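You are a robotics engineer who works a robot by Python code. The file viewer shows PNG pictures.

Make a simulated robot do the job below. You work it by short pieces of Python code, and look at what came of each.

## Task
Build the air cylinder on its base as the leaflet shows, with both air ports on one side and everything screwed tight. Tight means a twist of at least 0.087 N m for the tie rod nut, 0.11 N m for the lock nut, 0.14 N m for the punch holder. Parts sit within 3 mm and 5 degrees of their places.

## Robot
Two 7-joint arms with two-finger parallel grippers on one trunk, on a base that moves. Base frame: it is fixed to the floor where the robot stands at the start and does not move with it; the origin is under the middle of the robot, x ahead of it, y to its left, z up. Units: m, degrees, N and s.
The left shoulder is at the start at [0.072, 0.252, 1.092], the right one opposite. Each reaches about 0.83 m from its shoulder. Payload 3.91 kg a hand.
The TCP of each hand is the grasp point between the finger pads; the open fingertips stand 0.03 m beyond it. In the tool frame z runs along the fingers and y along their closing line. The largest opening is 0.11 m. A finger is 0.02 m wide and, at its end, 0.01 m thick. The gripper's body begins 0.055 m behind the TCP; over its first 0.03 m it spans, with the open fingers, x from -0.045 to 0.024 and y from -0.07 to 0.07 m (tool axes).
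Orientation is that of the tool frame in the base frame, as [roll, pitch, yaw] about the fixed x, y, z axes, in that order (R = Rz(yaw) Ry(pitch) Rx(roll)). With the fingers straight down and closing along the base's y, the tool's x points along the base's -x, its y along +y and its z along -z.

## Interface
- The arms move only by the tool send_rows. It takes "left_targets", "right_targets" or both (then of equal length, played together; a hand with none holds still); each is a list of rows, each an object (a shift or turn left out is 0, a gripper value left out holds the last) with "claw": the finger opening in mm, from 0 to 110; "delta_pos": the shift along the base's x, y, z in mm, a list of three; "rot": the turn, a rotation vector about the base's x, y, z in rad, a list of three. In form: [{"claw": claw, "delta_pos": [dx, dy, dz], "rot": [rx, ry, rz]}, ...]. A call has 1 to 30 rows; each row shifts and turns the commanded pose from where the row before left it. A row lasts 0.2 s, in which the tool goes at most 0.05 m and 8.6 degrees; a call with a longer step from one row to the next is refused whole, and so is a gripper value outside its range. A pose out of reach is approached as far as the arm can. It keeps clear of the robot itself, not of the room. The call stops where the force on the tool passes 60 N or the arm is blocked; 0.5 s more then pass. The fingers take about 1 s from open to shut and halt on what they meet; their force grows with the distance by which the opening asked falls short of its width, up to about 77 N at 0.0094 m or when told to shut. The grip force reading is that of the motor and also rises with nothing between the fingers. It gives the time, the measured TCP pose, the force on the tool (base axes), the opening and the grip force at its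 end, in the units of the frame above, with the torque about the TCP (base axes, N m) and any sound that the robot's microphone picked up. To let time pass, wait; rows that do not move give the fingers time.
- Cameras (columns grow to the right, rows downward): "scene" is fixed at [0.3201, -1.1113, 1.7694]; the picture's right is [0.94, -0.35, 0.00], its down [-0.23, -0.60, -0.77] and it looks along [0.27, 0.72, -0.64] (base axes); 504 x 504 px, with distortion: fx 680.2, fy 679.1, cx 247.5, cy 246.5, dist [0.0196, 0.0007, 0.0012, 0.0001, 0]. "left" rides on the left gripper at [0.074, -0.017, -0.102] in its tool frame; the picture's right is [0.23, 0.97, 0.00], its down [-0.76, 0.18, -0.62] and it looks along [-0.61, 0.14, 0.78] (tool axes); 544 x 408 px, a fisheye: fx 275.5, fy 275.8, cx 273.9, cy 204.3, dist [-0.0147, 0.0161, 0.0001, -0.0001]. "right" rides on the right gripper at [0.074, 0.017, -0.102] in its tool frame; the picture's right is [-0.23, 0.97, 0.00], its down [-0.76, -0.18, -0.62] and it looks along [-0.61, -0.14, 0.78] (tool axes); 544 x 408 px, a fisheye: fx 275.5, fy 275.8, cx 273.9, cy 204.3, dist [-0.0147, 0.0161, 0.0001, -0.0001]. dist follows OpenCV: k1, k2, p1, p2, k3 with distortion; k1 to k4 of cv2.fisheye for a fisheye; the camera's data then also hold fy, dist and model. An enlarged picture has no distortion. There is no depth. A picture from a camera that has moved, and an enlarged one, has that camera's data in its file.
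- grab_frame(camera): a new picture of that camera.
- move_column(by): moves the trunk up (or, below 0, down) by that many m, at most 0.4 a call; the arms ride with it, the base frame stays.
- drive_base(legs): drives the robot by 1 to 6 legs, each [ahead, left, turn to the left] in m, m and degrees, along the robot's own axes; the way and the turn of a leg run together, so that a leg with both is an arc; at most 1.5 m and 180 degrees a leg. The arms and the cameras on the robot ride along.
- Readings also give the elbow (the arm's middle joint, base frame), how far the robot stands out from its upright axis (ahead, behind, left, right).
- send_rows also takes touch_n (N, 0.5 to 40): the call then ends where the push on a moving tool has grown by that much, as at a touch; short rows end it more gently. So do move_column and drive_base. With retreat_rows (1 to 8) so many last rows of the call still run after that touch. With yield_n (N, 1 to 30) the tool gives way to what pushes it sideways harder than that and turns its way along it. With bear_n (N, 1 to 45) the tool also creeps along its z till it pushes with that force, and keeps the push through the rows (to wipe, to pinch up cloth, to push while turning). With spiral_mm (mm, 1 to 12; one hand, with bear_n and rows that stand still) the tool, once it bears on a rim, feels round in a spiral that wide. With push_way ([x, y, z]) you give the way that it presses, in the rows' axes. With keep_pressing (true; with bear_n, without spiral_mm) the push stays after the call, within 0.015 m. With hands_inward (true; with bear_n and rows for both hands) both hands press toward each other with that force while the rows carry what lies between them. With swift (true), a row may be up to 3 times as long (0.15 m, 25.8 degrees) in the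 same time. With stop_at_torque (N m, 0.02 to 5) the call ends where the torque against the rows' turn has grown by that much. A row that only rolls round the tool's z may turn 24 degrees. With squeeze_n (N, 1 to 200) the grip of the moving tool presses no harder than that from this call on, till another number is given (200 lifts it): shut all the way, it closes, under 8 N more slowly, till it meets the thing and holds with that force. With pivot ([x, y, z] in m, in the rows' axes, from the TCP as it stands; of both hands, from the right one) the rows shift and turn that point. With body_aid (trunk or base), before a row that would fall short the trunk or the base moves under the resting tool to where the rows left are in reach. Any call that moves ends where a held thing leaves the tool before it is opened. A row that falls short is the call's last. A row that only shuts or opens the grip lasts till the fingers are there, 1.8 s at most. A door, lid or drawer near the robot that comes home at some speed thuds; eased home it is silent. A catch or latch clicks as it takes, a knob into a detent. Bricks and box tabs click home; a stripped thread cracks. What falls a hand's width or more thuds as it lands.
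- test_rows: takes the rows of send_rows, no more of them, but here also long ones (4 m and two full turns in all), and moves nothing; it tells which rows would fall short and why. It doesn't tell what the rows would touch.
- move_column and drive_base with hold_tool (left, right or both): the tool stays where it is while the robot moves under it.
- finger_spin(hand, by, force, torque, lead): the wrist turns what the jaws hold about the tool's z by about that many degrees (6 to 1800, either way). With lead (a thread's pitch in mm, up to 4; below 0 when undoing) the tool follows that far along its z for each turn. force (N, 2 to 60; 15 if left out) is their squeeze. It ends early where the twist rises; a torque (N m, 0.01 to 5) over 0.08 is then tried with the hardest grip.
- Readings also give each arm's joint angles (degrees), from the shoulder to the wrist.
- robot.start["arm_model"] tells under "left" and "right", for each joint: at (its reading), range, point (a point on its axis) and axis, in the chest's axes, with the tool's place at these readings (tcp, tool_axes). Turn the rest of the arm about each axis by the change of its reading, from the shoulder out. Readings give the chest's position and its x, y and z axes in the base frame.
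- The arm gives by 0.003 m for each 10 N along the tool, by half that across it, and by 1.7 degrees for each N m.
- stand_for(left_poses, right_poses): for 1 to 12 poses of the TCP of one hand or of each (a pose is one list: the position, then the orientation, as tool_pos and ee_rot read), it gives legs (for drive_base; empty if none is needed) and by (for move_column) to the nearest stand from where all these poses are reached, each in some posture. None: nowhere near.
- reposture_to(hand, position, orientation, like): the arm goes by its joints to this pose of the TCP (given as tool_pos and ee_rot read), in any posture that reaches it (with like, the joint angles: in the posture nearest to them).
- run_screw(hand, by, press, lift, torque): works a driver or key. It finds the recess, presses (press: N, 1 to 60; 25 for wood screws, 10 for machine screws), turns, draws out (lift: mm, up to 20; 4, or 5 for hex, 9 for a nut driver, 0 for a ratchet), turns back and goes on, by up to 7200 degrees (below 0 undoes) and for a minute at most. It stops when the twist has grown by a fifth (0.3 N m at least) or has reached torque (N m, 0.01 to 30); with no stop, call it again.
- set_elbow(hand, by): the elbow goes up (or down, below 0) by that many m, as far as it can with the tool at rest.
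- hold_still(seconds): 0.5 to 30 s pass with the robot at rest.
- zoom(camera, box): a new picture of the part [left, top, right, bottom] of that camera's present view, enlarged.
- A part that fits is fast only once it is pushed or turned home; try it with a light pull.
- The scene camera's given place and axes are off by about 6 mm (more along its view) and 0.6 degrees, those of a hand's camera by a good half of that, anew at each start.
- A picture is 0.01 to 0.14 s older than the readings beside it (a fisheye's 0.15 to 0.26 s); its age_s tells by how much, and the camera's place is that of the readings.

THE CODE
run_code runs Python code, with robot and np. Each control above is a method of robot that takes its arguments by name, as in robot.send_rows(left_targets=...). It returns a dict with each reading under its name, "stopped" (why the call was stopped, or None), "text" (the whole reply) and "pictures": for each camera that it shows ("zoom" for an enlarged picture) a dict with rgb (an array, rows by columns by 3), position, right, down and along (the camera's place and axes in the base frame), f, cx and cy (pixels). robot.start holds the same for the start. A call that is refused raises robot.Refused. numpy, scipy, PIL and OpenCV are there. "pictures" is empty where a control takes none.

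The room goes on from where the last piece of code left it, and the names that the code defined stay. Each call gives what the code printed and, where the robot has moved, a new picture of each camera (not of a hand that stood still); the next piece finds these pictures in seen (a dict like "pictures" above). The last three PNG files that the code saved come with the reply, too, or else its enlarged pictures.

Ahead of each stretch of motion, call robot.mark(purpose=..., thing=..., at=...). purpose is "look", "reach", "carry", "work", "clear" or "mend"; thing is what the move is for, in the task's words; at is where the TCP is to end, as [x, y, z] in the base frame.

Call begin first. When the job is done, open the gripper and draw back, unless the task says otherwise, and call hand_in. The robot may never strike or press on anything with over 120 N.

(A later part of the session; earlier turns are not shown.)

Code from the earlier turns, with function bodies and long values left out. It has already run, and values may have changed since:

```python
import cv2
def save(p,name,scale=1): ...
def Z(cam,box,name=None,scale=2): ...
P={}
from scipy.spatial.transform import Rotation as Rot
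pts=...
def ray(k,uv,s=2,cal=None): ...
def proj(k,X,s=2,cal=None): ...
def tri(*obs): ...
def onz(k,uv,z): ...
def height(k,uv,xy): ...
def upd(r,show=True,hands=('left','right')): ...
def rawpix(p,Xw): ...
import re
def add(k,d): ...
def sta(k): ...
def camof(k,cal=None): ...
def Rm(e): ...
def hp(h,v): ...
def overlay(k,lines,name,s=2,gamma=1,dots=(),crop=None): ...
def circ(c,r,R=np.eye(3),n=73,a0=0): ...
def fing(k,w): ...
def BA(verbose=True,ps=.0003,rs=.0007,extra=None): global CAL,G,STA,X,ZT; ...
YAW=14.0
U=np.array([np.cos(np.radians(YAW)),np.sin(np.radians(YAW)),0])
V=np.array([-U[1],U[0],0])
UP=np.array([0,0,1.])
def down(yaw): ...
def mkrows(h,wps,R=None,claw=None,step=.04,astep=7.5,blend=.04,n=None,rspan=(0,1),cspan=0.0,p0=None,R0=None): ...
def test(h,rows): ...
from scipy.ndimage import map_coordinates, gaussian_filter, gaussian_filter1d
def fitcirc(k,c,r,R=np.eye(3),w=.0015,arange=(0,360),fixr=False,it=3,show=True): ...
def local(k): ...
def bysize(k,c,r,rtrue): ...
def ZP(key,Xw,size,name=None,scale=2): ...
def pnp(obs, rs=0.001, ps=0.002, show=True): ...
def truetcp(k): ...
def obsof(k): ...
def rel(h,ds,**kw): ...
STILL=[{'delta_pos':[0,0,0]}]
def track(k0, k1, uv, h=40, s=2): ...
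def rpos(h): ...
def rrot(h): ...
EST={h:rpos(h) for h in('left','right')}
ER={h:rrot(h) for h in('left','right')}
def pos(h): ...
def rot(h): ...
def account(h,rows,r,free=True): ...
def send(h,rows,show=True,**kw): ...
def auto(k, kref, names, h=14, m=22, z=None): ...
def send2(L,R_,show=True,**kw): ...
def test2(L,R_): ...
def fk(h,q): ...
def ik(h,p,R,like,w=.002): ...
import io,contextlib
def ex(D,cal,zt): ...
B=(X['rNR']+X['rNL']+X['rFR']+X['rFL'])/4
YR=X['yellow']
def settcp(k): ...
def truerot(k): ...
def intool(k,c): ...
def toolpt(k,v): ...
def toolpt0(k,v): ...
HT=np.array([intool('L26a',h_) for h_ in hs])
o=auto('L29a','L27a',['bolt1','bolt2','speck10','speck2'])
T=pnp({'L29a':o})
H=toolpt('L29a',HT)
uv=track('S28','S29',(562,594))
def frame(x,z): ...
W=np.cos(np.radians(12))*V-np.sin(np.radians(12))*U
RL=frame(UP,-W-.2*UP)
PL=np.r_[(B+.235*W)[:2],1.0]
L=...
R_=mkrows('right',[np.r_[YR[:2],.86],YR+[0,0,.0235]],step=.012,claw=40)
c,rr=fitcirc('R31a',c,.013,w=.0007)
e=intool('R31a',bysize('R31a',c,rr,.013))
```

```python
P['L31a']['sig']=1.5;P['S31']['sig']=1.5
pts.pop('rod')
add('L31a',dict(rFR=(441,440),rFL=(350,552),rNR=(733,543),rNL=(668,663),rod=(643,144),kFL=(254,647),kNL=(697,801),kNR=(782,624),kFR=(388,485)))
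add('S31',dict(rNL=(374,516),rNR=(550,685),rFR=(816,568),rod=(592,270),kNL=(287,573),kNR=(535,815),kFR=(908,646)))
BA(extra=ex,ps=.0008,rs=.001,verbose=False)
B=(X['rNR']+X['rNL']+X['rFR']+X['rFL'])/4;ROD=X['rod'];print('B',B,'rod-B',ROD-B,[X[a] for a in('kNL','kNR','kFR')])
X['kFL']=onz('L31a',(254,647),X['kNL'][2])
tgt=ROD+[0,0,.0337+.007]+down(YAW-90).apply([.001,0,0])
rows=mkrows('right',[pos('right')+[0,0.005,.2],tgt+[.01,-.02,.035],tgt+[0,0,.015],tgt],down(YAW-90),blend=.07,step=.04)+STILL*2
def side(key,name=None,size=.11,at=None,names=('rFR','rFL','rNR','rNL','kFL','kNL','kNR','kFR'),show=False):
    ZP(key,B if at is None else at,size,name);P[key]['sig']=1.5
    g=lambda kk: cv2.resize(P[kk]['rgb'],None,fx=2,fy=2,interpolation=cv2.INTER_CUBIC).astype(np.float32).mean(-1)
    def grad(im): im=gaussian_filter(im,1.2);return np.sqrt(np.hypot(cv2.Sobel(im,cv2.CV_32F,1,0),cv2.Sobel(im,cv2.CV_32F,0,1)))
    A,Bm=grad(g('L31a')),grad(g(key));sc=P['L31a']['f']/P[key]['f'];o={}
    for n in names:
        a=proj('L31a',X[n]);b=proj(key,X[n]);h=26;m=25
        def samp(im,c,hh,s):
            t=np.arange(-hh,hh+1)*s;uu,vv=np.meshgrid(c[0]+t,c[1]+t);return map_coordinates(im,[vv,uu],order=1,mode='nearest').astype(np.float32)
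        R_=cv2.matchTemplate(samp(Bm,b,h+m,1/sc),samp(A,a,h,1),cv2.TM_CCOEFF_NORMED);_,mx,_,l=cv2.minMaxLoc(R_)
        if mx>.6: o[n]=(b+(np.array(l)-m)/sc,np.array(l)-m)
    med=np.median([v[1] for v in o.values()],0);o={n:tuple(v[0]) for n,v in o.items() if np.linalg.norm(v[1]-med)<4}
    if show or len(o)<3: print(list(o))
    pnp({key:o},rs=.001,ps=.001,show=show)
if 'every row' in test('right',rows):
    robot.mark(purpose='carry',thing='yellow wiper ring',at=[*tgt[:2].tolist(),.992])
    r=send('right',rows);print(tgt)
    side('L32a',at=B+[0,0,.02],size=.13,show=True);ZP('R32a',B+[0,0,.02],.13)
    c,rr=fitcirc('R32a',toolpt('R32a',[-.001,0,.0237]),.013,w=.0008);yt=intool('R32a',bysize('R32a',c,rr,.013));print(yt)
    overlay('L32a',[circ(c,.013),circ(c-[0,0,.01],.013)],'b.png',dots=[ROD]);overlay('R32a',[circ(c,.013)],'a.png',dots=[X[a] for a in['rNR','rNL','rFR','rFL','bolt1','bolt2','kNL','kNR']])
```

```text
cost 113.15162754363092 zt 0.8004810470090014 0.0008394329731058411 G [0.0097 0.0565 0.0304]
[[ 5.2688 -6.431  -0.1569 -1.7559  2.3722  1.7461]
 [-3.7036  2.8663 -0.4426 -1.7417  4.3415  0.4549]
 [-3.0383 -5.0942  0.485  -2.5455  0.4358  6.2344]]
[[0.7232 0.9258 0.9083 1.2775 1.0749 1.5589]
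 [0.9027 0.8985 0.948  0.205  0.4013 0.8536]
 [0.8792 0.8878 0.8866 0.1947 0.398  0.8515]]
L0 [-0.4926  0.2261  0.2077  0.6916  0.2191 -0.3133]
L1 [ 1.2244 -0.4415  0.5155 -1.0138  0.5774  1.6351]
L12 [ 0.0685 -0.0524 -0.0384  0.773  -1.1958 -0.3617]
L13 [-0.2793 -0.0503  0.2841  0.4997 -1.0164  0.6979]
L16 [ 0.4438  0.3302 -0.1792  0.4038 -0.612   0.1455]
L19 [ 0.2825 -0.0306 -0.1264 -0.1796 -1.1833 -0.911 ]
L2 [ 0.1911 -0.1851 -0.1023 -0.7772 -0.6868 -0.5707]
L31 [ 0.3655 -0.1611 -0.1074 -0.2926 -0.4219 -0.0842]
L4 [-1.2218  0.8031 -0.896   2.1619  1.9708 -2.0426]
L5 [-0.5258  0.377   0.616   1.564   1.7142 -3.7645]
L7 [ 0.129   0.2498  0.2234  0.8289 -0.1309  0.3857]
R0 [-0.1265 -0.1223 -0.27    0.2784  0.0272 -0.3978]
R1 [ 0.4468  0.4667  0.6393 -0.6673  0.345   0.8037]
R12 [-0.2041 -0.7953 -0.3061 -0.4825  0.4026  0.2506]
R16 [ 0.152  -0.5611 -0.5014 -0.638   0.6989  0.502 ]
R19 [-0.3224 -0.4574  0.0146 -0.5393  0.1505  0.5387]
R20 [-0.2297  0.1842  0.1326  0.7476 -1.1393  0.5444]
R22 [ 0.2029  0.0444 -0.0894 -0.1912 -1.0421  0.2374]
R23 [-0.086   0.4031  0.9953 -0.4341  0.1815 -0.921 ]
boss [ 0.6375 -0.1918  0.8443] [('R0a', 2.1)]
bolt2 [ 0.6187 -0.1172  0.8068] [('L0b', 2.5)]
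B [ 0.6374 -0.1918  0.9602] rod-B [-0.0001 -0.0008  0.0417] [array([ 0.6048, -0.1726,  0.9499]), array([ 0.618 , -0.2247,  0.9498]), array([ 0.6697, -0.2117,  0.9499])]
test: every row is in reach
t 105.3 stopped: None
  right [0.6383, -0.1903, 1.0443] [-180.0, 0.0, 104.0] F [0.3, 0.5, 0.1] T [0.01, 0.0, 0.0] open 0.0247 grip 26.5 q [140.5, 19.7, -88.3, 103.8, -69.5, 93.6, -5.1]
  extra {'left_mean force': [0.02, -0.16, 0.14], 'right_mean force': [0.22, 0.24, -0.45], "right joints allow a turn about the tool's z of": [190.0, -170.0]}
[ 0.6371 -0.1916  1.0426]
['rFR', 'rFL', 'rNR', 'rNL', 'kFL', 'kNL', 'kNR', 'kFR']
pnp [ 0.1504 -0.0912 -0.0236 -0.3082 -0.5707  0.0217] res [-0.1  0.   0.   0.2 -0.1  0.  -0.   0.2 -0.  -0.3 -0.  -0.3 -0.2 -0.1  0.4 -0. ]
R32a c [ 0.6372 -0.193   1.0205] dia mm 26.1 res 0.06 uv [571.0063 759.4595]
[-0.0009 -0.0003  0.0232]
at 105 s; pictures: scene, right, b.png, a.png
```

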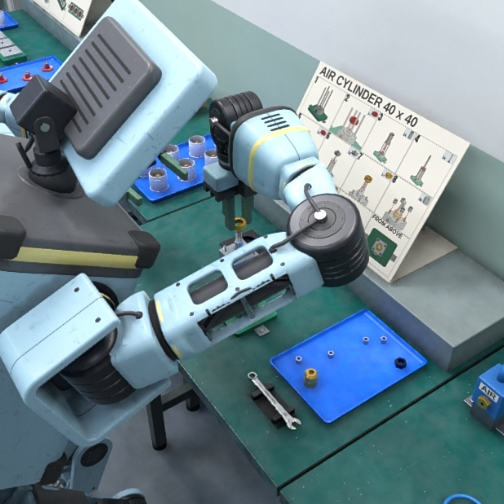

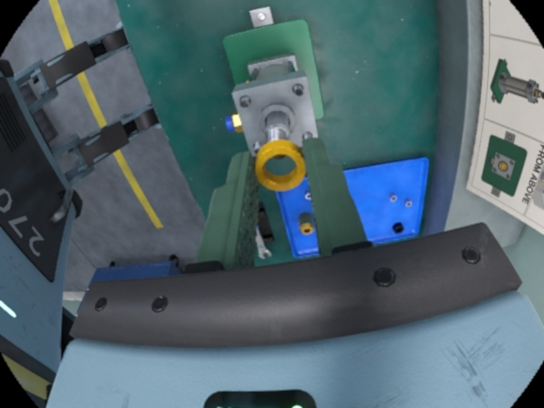

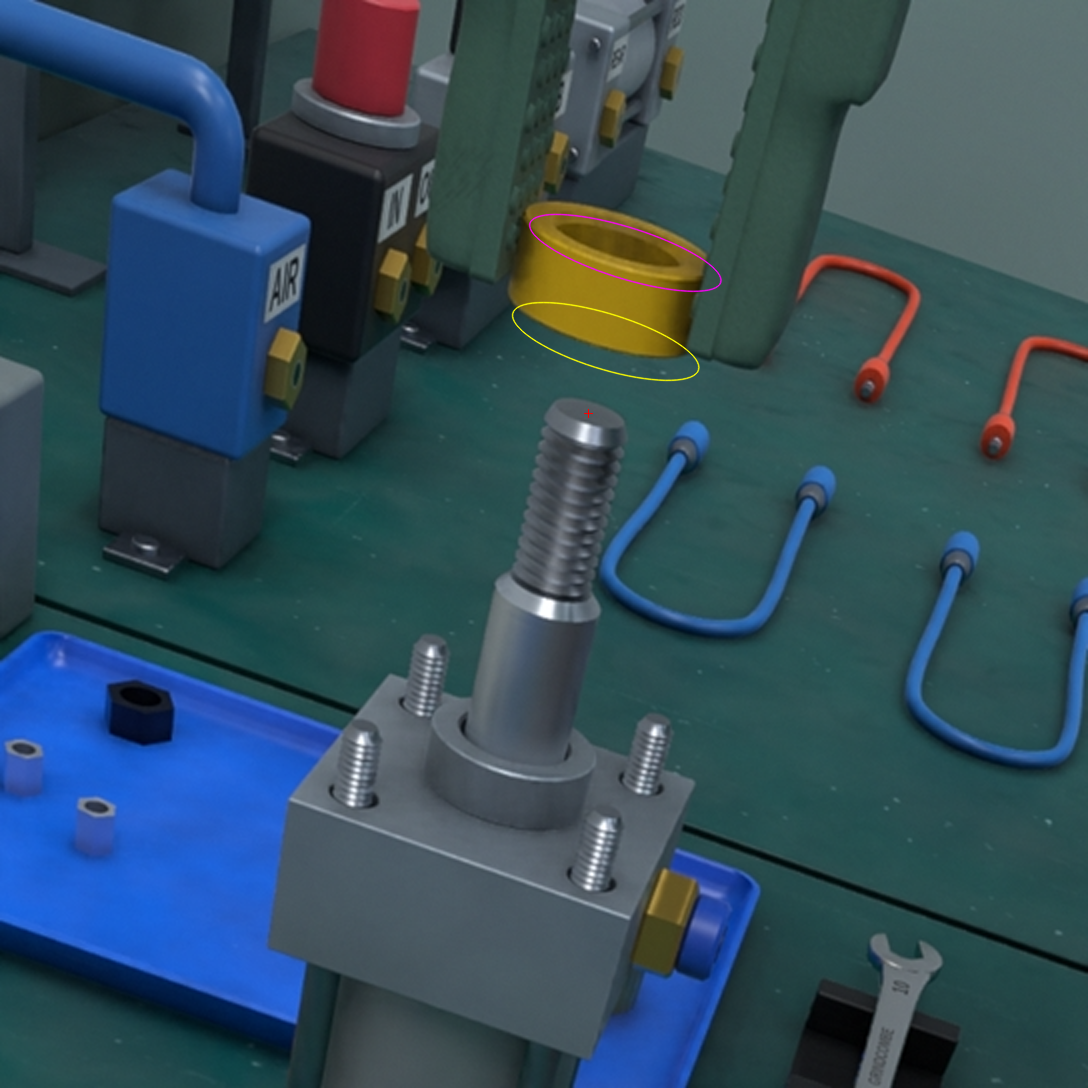

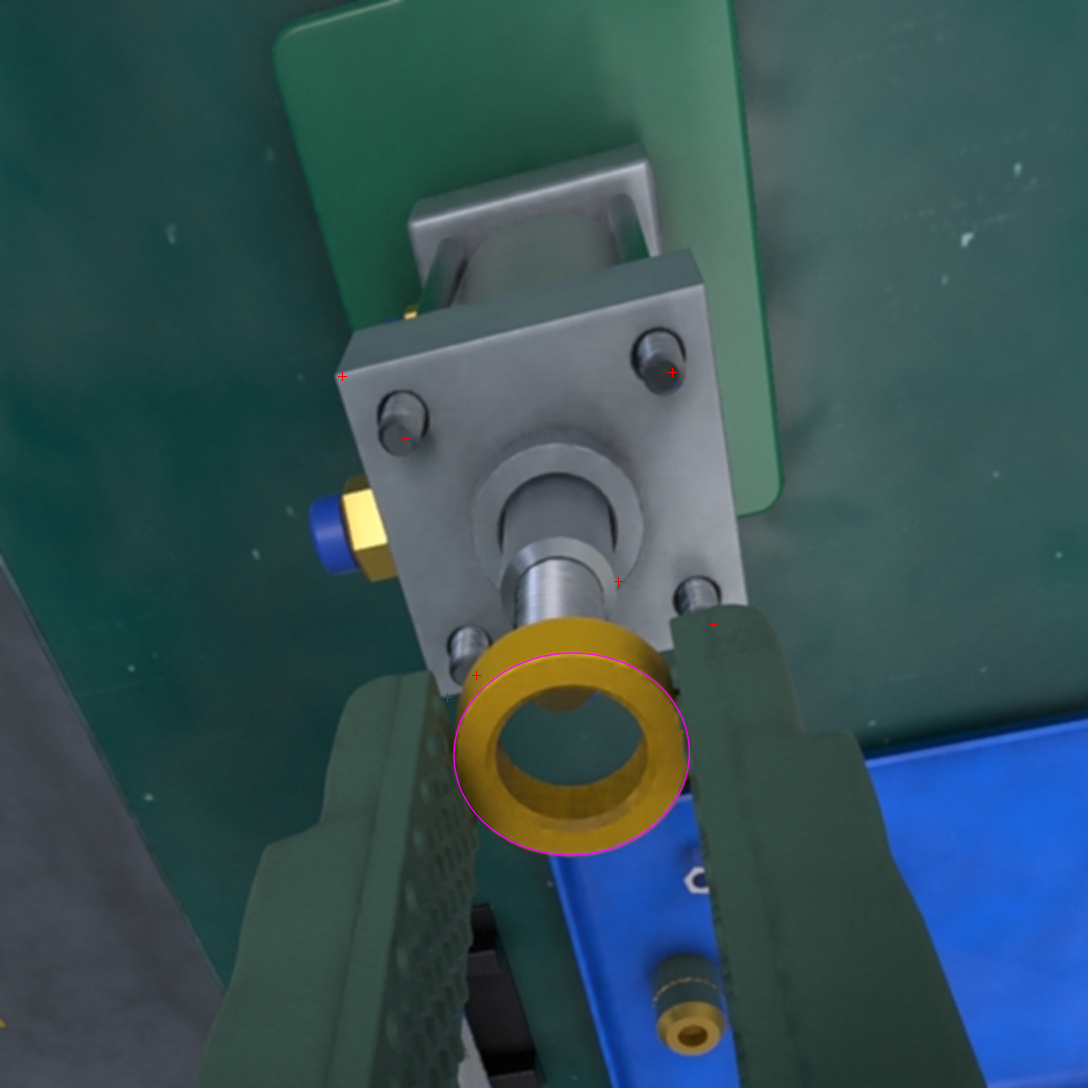

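```python
_BA=BA
def BA(**kw):
    global toolpt,B,ROD
    keep=toolpt;toolpt=toolpt0
    try:
        buf=io.StringIO()
        with contextlib.redirect_stdout(buf): _BA(extra=ex,ps=.0008,rs=.001,verbose=False)
        print('\n'.join(l for l in buf.getvalue().split('\n') if not re.match(r'[LR]\d+ ',l)))
    finally: toolpt=keep
    B=(X['rNR']+X['rNL']+X['rFR']+X['rFL'])/4;ROD=X['rod'];print('B',B,'rod-B',ROD-B)
add('R32a',dict(rNL=(399,438),rFL=(663,373),kNL=(336,377),kFL=(704,285),kNR=(441,695)));P['R32a']['sig']=1.2
BA()
side('L32a',at=B+[0,0,.02],size=.13)
T=truetcp('R32a');c,rr=fitcirc('R32a',toolpt('R32a',[-.001,0,.0237]),.013,w=.0008);yt=intool('R32a',bysize('R32a',c,rr,.013));print(yt,T)
e=tri(('R32a',proj('R32a',c)),('L32a',(621,242)));print(e,e[0]-ROD,intool('R32a',e[0]))
```

```text
cost 110.40235756776967 zt 0.8014098212337308 0.0007558574082816126 G [0.0097 0.0564 0.0299]
[[ 5.1906 -7.0789 -0.8576 -2.1128  1.5525  1.4264]
 [-3.8046  3.2841 -1.2977 -0.1477  4.0323 -0.9715]
 [-3.1052 -4.6202 -0.3419 -2.3215  0.5779  5.2551]]
[[0.7162 0.9153 0.9022 1.2249 1.0507 1.495 ]
 [0.8977 0.8902 0.931  0.2005 0.3784 0.7391]
 [0.8769 0.8731 0.8739 0.1918 0.3765 0.7407]]
boss [ 0.6364 -0.1914  0.8452] [('R0a', 2.1)]
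bolt2 [ 0.6175 -0.1168  0.8077] [('L0b', 2.5)]

B [ 0.6363 -0.1913  0.961 ] rod-B [-0.0001 -0.0008  0.0417]
R32a c [ 0.6372 -0.1928  1.0213] dia mm 26.29 res 0.062 uv [571.0577 759.4997]
[-0.0005  0.0001  0.0224] [ 0.6369 -0.1915  1.045 ]
(array([ 0.6366, -0.1922,  1.0229]), [0.6, 0.6]) [ 0.0003 -0.0001  0.0201] [-0.0005 -0.0005  0.0221]
at 105 s; pictures: 278_zoom.png
```

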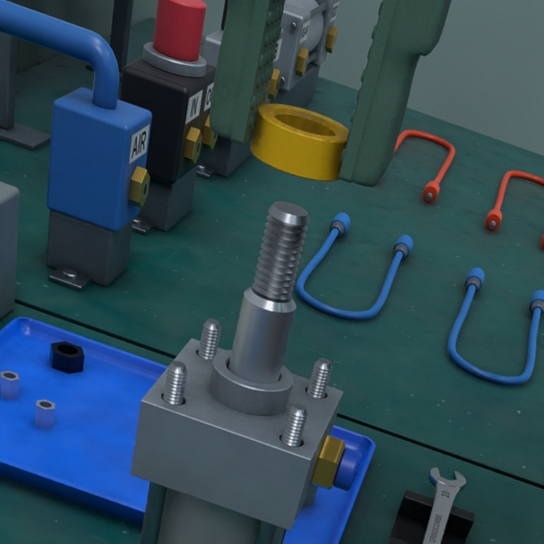

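```python
EST['right']=T.copy()
rows=[{'delta_pos':[-.4,.2,-4]}]+[{'delta_pos':[0,0,-5]}]*5+[{'delta_pos':[0,0,-3]}]*7+[{'delta_pos':[0,0,-1.5]}]*8
r=send('right',rows,touch_n=10);print('went',T[2]-rpos('right')[2])
side('L33a','b.png',size=.1)
```

```text
t 109.8 stopped: stopped in row 20 (right hand): the force on the tool changed by as much as was asked; the commanded pose now lies on the row's line, as far along as the tool got
  right [0.6374, -0.189, 0.9901] [179.8, 0.0, 103.9] F [-0.1, -0.5, 0.9] T [-0.04, -0.02, -0.02] open 0.0247 grip 26.8 q [136.1, 20.2, -92.2, 107.5, -75.1, 88.7, -3.3]
  extra {"right joints allow a turn about the tool's z of": [190.0, -170.0], 'heard': 'snap', 'stopped in row 20 (right hand)': "the force on the tool changed by as much as was asked; the commanded pose now lies on the row's line, as far along as the tool got"}
went 0.05488345932648819
at 110 s; pictures: scene, right, b.png
```

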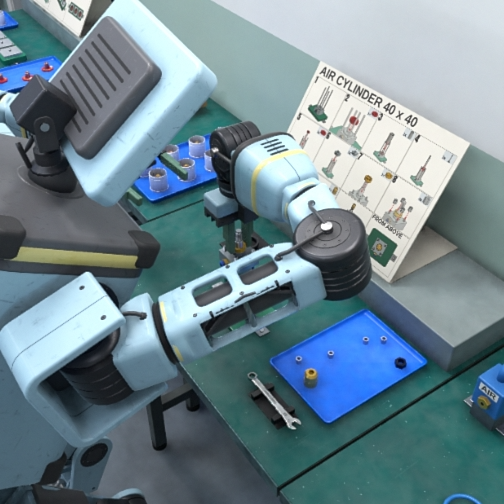

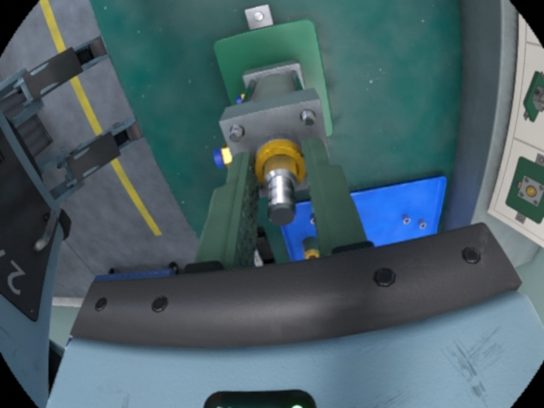

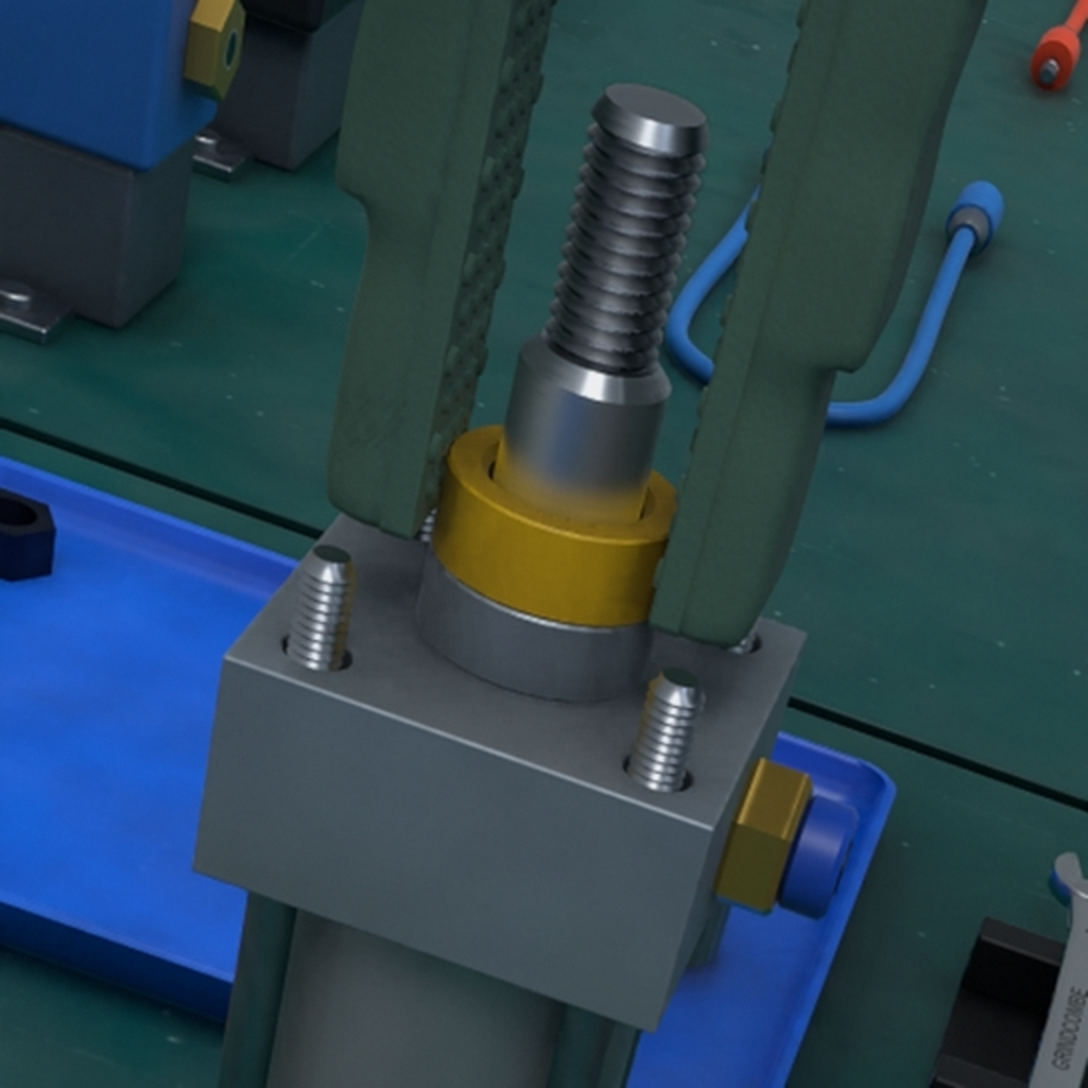

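```python
robot.mark(purpose='work',thing='yellow wiper ring',at=rpos('right').tolist())
r=send('right',[{'delta_pos':[0,0,.7]}]*2+STILL*3,touch_n=4)
side('L34a','b.png',size=.1)
print(track('L33a','L34a',(711,829)),track('L33a','L34a',(676,679),h=14),track('L33a','L34a',(470,445),h=25),track('L33a','L34a',(975,215)))
```

```text
t 110.9 stopped: None
  right [0.6365, -0.1913, 0.9916] [179.7, -0.2, 104.0] F [-0.7, 2.4, -2.1] T [0.04, 0.03, 0.02] open 0.0247 grip 26.6 q [136.1, 20.4, -92.0, 107.6, -74.9, 88.7, -3.3]
  extra {'left_mean force': [0.08, -0.19, 0.07], 'right_mean force': [0.14, 1.28, -2.19], "right joints allow a turn about the tool's z of": [190.0, -170.0]}
[]
(714, 809) (672, 674) (472, 427) (974, 216)
at 111 s; pictures: scene, b.png
```

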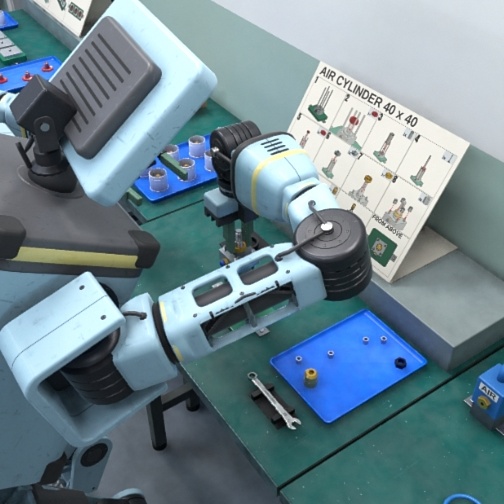

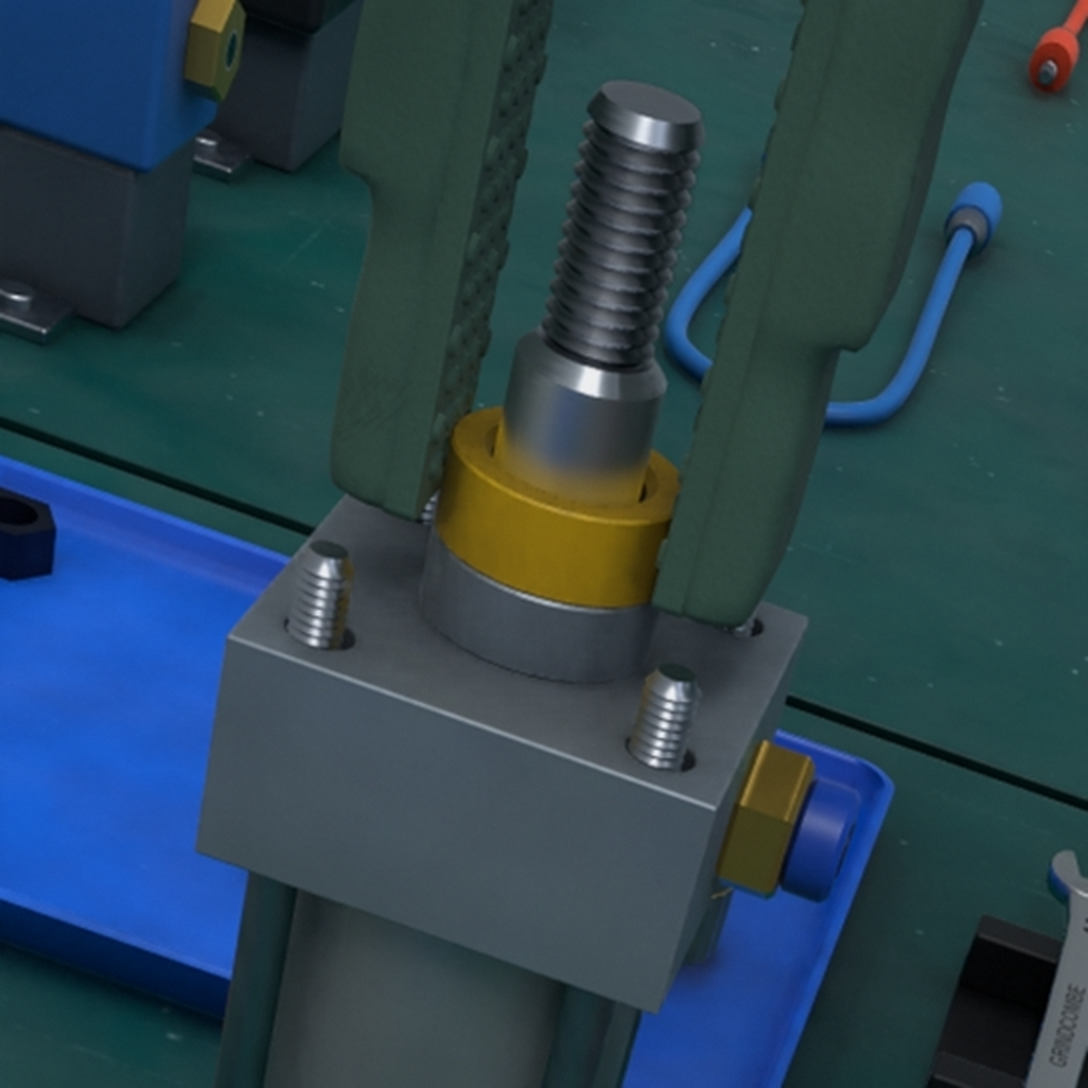

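```python
r=send('right',[{'delta_pos':[0,0,-1]}]*5,touch_n=6)
robot.mark(purpose='clear',thing='yellow wiper ring',at=[.637,-.191,1.07])
r=send('right',[{'claw':40.}])
def hexpts(c,af,a,R=np.eye(3)): return circ(c,af/2/np.cos(np.pi/6),R,7,np.radians(a+30))
def fithex(k,c,af,a0=None,show=True,R=np.eye(3),edges=range(6),sr=.0012):
    img=gaussian_filter(P[k]['rgb'].astype(float),(.8,.8,0))
    def score(c,a,af):
        s=0
        an=np.radians(a+60*np.array(list(edges)));n=np.stack([np.cos(an),np.sin(an),0*an],1)@R.T;t=np.stack([-np.sin(an),np.cos(an),0*an],1)@R.T
        E=c+n[:,None]*af/2+t[:,None]*np.linspace(-.26,.26,9)[None,:,None]*af
        def v(Q):
            uv=proj(k,Q,1);return np.stack([map_coordinates(img[...,j],[uv[...,1],uv[...,0]],order=1,mode='nearest') for j in range(3)],-1)
        return np.sqrt(np.linalg.norm(v(E+n[:,None]*.00025)-v(E-n[:,None]*.00025),axis=-1)+1).mean()
    from scipy.optimize import minimize
    g=np.arange(-sr,sr+1e-9,.0004)
    best=max(((score(c+[dx,dy,0],a,af),dx,dy,a) for a in (range(0,60,6) if a0 is None else [a0-6,a0,a0+6]) for dx in g for dy in g))
    s=minimize(lambda x:-score(c+[x[0]/1e3,x[1]/1e3,0],x[2]*10,af+x[3]/1e3),[best[1]*1e3,best[2]*1e3,best[3]/10,0],method='Powell',options=dict(xtol=.01,ftol=1e-4),bounds=[(best[1]*1e3-.5,best[1]*1e3+.5),(best[2]*1e3-.5,best[2]*1e3+.5),(best[3]/10-.6,best[3]/10+.6),(-.4,.4)])
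    cc=c+[s.x[0]/1e3,s.x[1]/1e3,0]
    if show: print(k,cc,'flat normal',round(s.x[2]*10%60,1),'af',round(af*1e3+s.x[3],2),'score',round(-s.fun,1))
    return cc,s.x[2]*10
HEX={}
for n in['n1','n2','n3','n4']:
    HEX[n]=fithex('R1b',X[n],.01,sr=.0004)[1];fithex('R20b' if n in('n3','n4') else 'R20c',X[n],.01,sr=.0004)
for af in(.018,.019): HEX['lock']=fithex('R1b',X['lock'],af,sr=.0008)[1];fithex('R20b',X['lock'],af,sr=.0008)
P['S_leaf']=Z('scene',[260,55,480,285])
a=onz('S_leaf',(38,555),.874);b=onz('S_leaf',(590,998),.874);print('leaflet foot',a,b,[( n,round((b-X[n])@U,3),round((b-X[n])@V,3)) for n in['n3','n4','lock']])
side('L35a','b.png',size=.1,show=True)
```

```text
t 112.6 stopped: stopped in row 5 (right hand): the force on the tool changed by as much as was asked; the commanded pose now lies on the row's line, as far along as the tool got
  right [0.6374, -0.1905, 0.9907] [179.8, -0.1, 104.0] F [-2.3, 2.1, 0.4] T [0.05, 0.1, 0.04] open 0.0247 grip 27.4 q [135.9, 20.3, -92.1, 107.5, -75.1, 88.8, -3.5]
  extra {"right joints allow a turn about the tool's z of": [190.0, -170.0], 'stopped in row 5 (right hand)': "the force on the tool changed by as much as was asked; the commanded pose now lies on the row's line, as far along as the tool got"}
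t 113.1 stopped: None
  right [0.6375, -0.1915, 0.9901] [179.8, -0.1, 104.0] F [-0.5, -0.5, -0.8] T [0.01, -0.01, -0.01] open 0.0397 grip 0.1 q [135.9, 20.6, -92.1, 107.6, -75.1, 88.8, -3.6]
  extra {'left_mean force': [0.22, -0.29, 0.24], 'right_mean force': [-0.67, 0.69, 0.11], "right joints allow a turn about the tool's z of": [190.0, -170.0]}
R1b [ 0.6894 -0.3635  0.8164] flat normal 28.8 af 10.17 score 7.8
R20c [ 0.6895 -0.3638  0.8164] flat normal 29.4 af 10.14 score 7.8
R1b [ 0.7502 -0.3719  0.8164] flat normal 14.5 af 10.14 score 6.8
R20c [ 0.7502 -0.3721  0.8164] flat normal 14.9 af 10.23 score 7.3
R1b [ 0.8269 -0.3639  0.8164] flat normal 32.4 af 10.21 score 6.0
R20b [ 0.8268 -0.364   0.8164] flat normal 32.3 af 10.18 score 7.2
R1b [ 0.8593 -0.3741  0.8164] flat normal 42.5 af 10.19 score 5.5
R20b [ 0.859  -0.3742  0.8164] flat normal 43.1 af 10.18 score 6.4
R1b [ 0.8609 -0.4338  0.8154] flat normal 42.9 af 18.4 score 5.1
R20b [ 0.8607 -0.4334  0.8154] flat normal 43.3 af 18.4 score 5.5
R1b [ 0.8608 -0.4339  0.8154] flat normal 42.8 af 18.87 score 5.2
R20b [ 0.8606 -0.4333  0.8154] flat normal 43.1 af 18.88 score 5.8
leaflet foot [0.8056 0.1151 0.874 ] [ 0.9079 -0.2944  0.874 ] [('n3', np.float64(0.096), np.float64(0.048)), ('n4', np.float64(0.067), np.float64(0.065)), ('lock', np.float64(0.079), np.float64(0.124))]
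['rFR', 'rFL', 'rNL', 'kFL', 'kNL', 'kFR']
pnp [-0.0379 -0.2643 -0.2074 -0.9624  0.5946 -0.59  ] res [-0.  -0.9  0.6 -0.5  0.1 -0.6 -0.8  0.9  0.   0.7 -0.2  0.6]
at 113 s; pictures: scene, right, b.png
```

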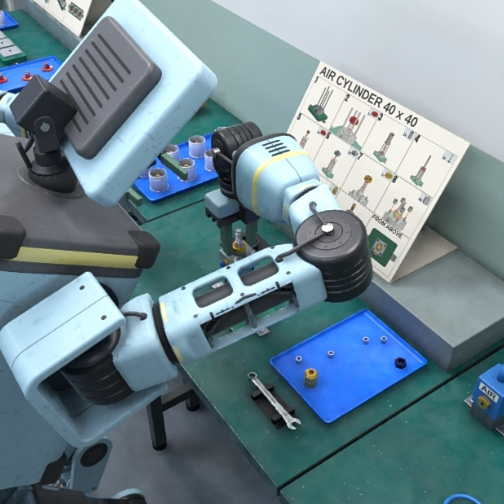

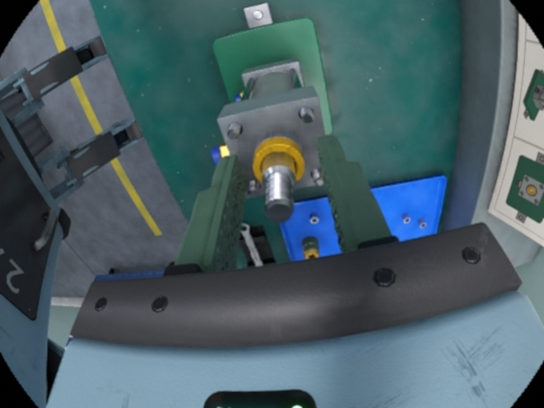

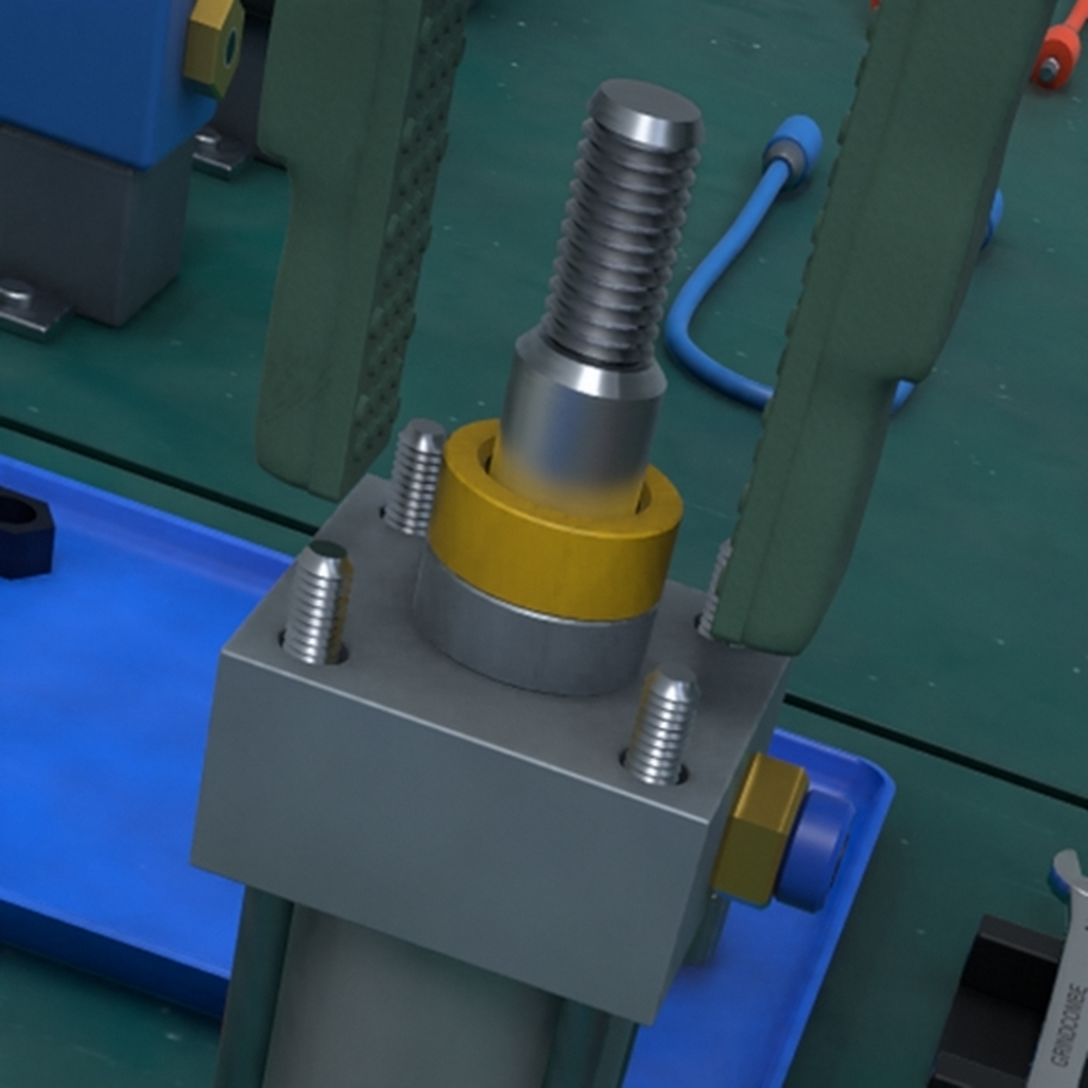

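```python
EST['right']=np.array([.6368,-.1908,.9903]);ER['right']=down(YAW-90)
NT=np.array([-.003,0,.0215])
def approach(n,yaw,nt,claw,hover=.028,up=1.075,thing='tie rod nut',astep=8.3):
    g=X[n]-down(yaw).apply(nt);p=pos('right')
    dyaw=yaw-YW['right']
    wps=[np.r_[p[:2],up],np.r_[g[:2],up-.035],g+[0,0,hover]]
    Ltot=np.linalg.norm(np.diff([p]+wps,axis=0),axis=1).sum();f0=(up-.035-p[2])/Ltot
    rows=yawrows('right',wps,yaw,claw=claw,cspan=f0,blend=.045,step=.04,rspan=(f0,.97),astep=astep)+STILL*2
    if 'every row' in test('right',rows):
        robot.mark(purpose='reach',thing=thing,at=g.tolist())
        r=send('right',rows);YW['right']=yaw;return r
def yawrows(h,wps,yaw,rspan=(0,1),astep=8.3,**kw):
    # like mkrows, but turns by the unwrapped yaw difference, and levels the tool on the way
    R1=Rot.from_rotvec([0,0,np.radians(yaw-YW[h])])*rot(h);fix=(down(yaw)*R1.inv()).as_rotvec()
    tot=np.radians(yaw-YW[h])+fix[2]
    rows=mkrows(h,wps,Rot.from_rotvec([0,0,tot/3])*rot(h),rspan=rspan,astep=astep/3,**kw)
    for x in rows: x['rot']=[0,0,x['rot'][2]*3]
    rows[-1]['rot'][0]+=float(fix[0]);rows[-1]['rot'][1]+=float(fix[1])
    return rows
YW={'right':YAW-90}
r=approach('n3',2.4,NT,26)
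ZP('R36a',X['n3'],.07)
c,a=fithex('R36a',X['n3'],.0102,HEX['n3'],sr=.004);print(intool('R36a',c),a-90-Rot.from_matrix(truerot('R36a')).as_euler('xyz',degrees=True)[2])
overlay('R36a',[hexpts(c,.01,a),hexpts(c-[0,0,.012],.01,a)],'a.png',s=1)
```

```text
test: every row is in reach
t 116.4 stopped: None
  right [0.8256, -0.3634, 0.8643] [-180.0, -0.2, -177.2] F [-1.0, -0.5, -0.8] T [-0.01, 0.01, -0.03] open 0.0248 grip 0.1 q [117.1, 41.4, -91.9, 88.0, -92.2, 86.2, -122.2]
  extra {'left_mean force': [-0.16, -0.01, 0.04], 'right_mean force': [-0.29, -0.21, 0.03], "right joints allow a turn about the tool's z of": [290.0, -50.0]}
R36a [ 0.8273 -0.3644  0.8164] flat normal 32.4 af 10.0 score 8.9
[0.0002 0.0005 0.0474] 119.57893526870458
at 116 s; pictures: scene, right, a.png
```

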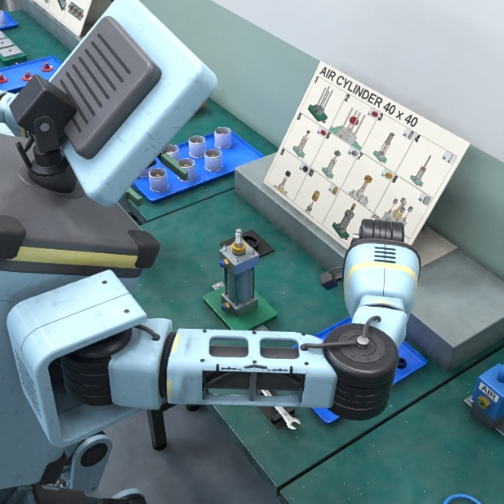

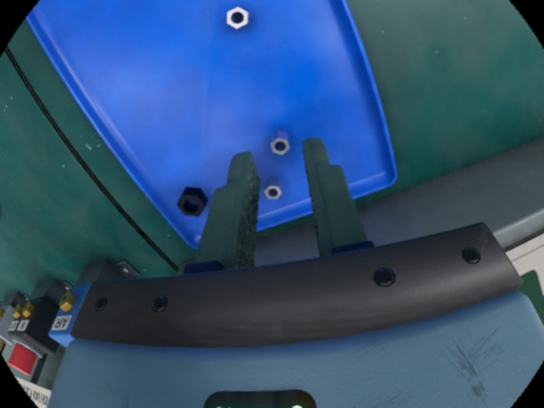

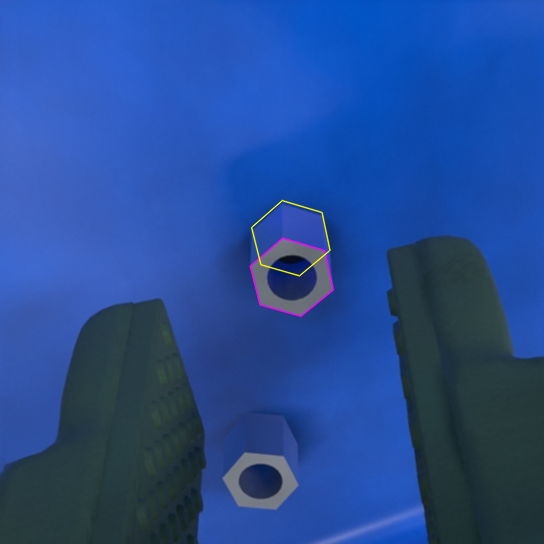

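```python
def descend_grip(n,k,k2,c,nt,af,squeeze=20,tolx=.0015):
    EST['right']=X[n]-(c-truetcp(k));g=X[n]-down(YW['right']).apply(nt)
    r=send('right',mkrows('right',[g+[0,0,.014],g],step=.009)+STILL*2,show=False)
    ZP(k2,X[n],.06);c,a=fithex(k2,toolpt(k2,nt),af+.0002,HEX[n],sr=.0032);e=intool(k2,c);print('before grip',e,'z',truetcp(k2)[2]-X[n][2],rpos('right')[2]-X[n][2])
    d=truerot(k2)@((e-nt)*[1,1,0]);rows=[]
    if abs(e[0]-nt[0])>tolx or abs(e[1])>.0015: rows=[{'delta_pos':(d*800).tolist()}]
    r=send('right',rows+[{'claw':0.}]+STILL,squeeze_n=squeeze)
    return r
r=descend_grip('n3','R36a','R37a',c,NT,.01)
ZP('R38a',X['n3'],.06);c,a=fithex('R38a',toolpt('R38a',NT),.0102,HEX['n3'],sr=.0028);nt=intool('R38a',c);print(nt)
overlay('R38a',[hexpts(c,.01,a),hexpts(c-[0,0,.012],.01,a)],'a.png',s=1)
```

```text
R37a [ 0.828  -0.3648  0.8171] flat normal 32.6 af 10.08 score 9.4
before grip [-0.0067  0.0007  0.0215] z 0.022237588296563526 0.021817548079977267
t 119.6 stopped: None
  right [0.8239, -0.3642, 0.8385] [179.9, -0.1, -177.3] F [0.3, -0.3, -0.5] T [-0.01, 0.0, 0.0] open 0.009 grip 43.1 q [114.5, 41.5, -92.5, 88.0, -94.0, 83.5, -122.0]
  extra {'left_mean force': [-0.52, -0.05, -0.1], 'right_mean force': [0.55, 0.12, -0.37], "right joints allow a turn about the tool's z of": [290.0, -50.0]}
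R38a [ 0.8282 -0.3645  0.8173] flat normal 32.5 af 10.04 score 6.6
[-0.0029  0.0003  0.0215]
at 120 s; pictures: scene, right, a.png
```

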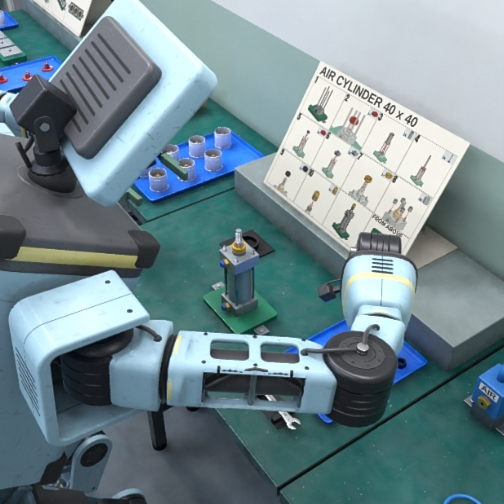

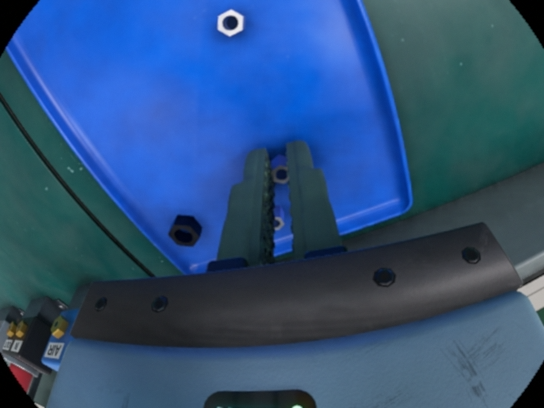

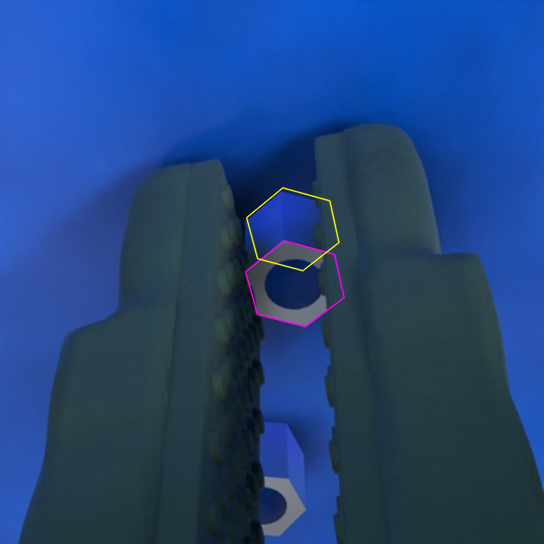

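```python
def carry(rodn,yaw,nt,h,gap=.006,thing='tie rod nut',zc=1.075):
    tgt=X[rodn]+[0,0,h+gap]-down(yaw).apply(nt);p=pos('right');mid=np.r_[tgt[:2],tgt[2]+.03]
    rows=yawrows('right',[np.r_[p[:2],zc-.02],np.r_[tgt[:2],max(zc+.01,mid[2]+.03)],mid],yaw,blend=.05,step=.04,rspan=(.1,.9))
    rows+=[{'delta_pos':[0,0,-z]} for z in(10,9,7,4)]+STILL*2
    if 'every row' in test('right',rows):
        robot.mark(purpose='carry',thing=thing,at=(tgt-[0,0,gap]).tolist())
        r=send('right',rows);YW['right']=yaw;print('tgt',tgt);return r
r=carry('rNL',-3,nt,.012)
LM=['rNR','rNL','rFR','rFL','bolt1','bolt2','kNL','kNR','kFL','kFR']
side('L39a',size=.09,show=True);ZP('R39a',X['rNL'],.12)
c=toolpt('R39a',nt);a=-3+90
overlay('L39a',[hexpts(c-[0,0,.012],.01,a)],'b.png',gamma=.8);overlay('R39a',[hexpts(c,.01,a)],'a.png',dots=[X[a_] for a_ in LM],gamma=.8)
```

```text
test: every row is in reach
t 123.9 stopped: None
  right [0.6076, -0.1775, 1.0031] [-179.8, 0.2, 177.0] F [0.4, -0.2, 0.2] T [0.01, -0.03, -0.02] open 0.009 grip 43.2 q [133.9, 17.2, -86.9, 109.2, -75.3, 92.6, -70.6]
  extra {'left_mean force': [0.44, 0.28, 0.06], 'right_mean force': [0.01, 0.05, 0.36], "right joints allow a turn about the tool's z of": [260.0, -100.0]}
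tgt [ 0.6104 -0.1776  1.0005]
['rFR', 'rFL', 'rNL', 'kFL', 'kNL', 'kFR']
pnp [-0.107  -0.2541 -0.3048 -1.1505  0.3023 -0.4207] res [ 0.5 -0.7  0.4 -0.9  0.  -1.  -0.4  1.5 -0.1  0.5 -0.6  0.9]
at 124 s; pictures: scene, right, b.png, a.png
```

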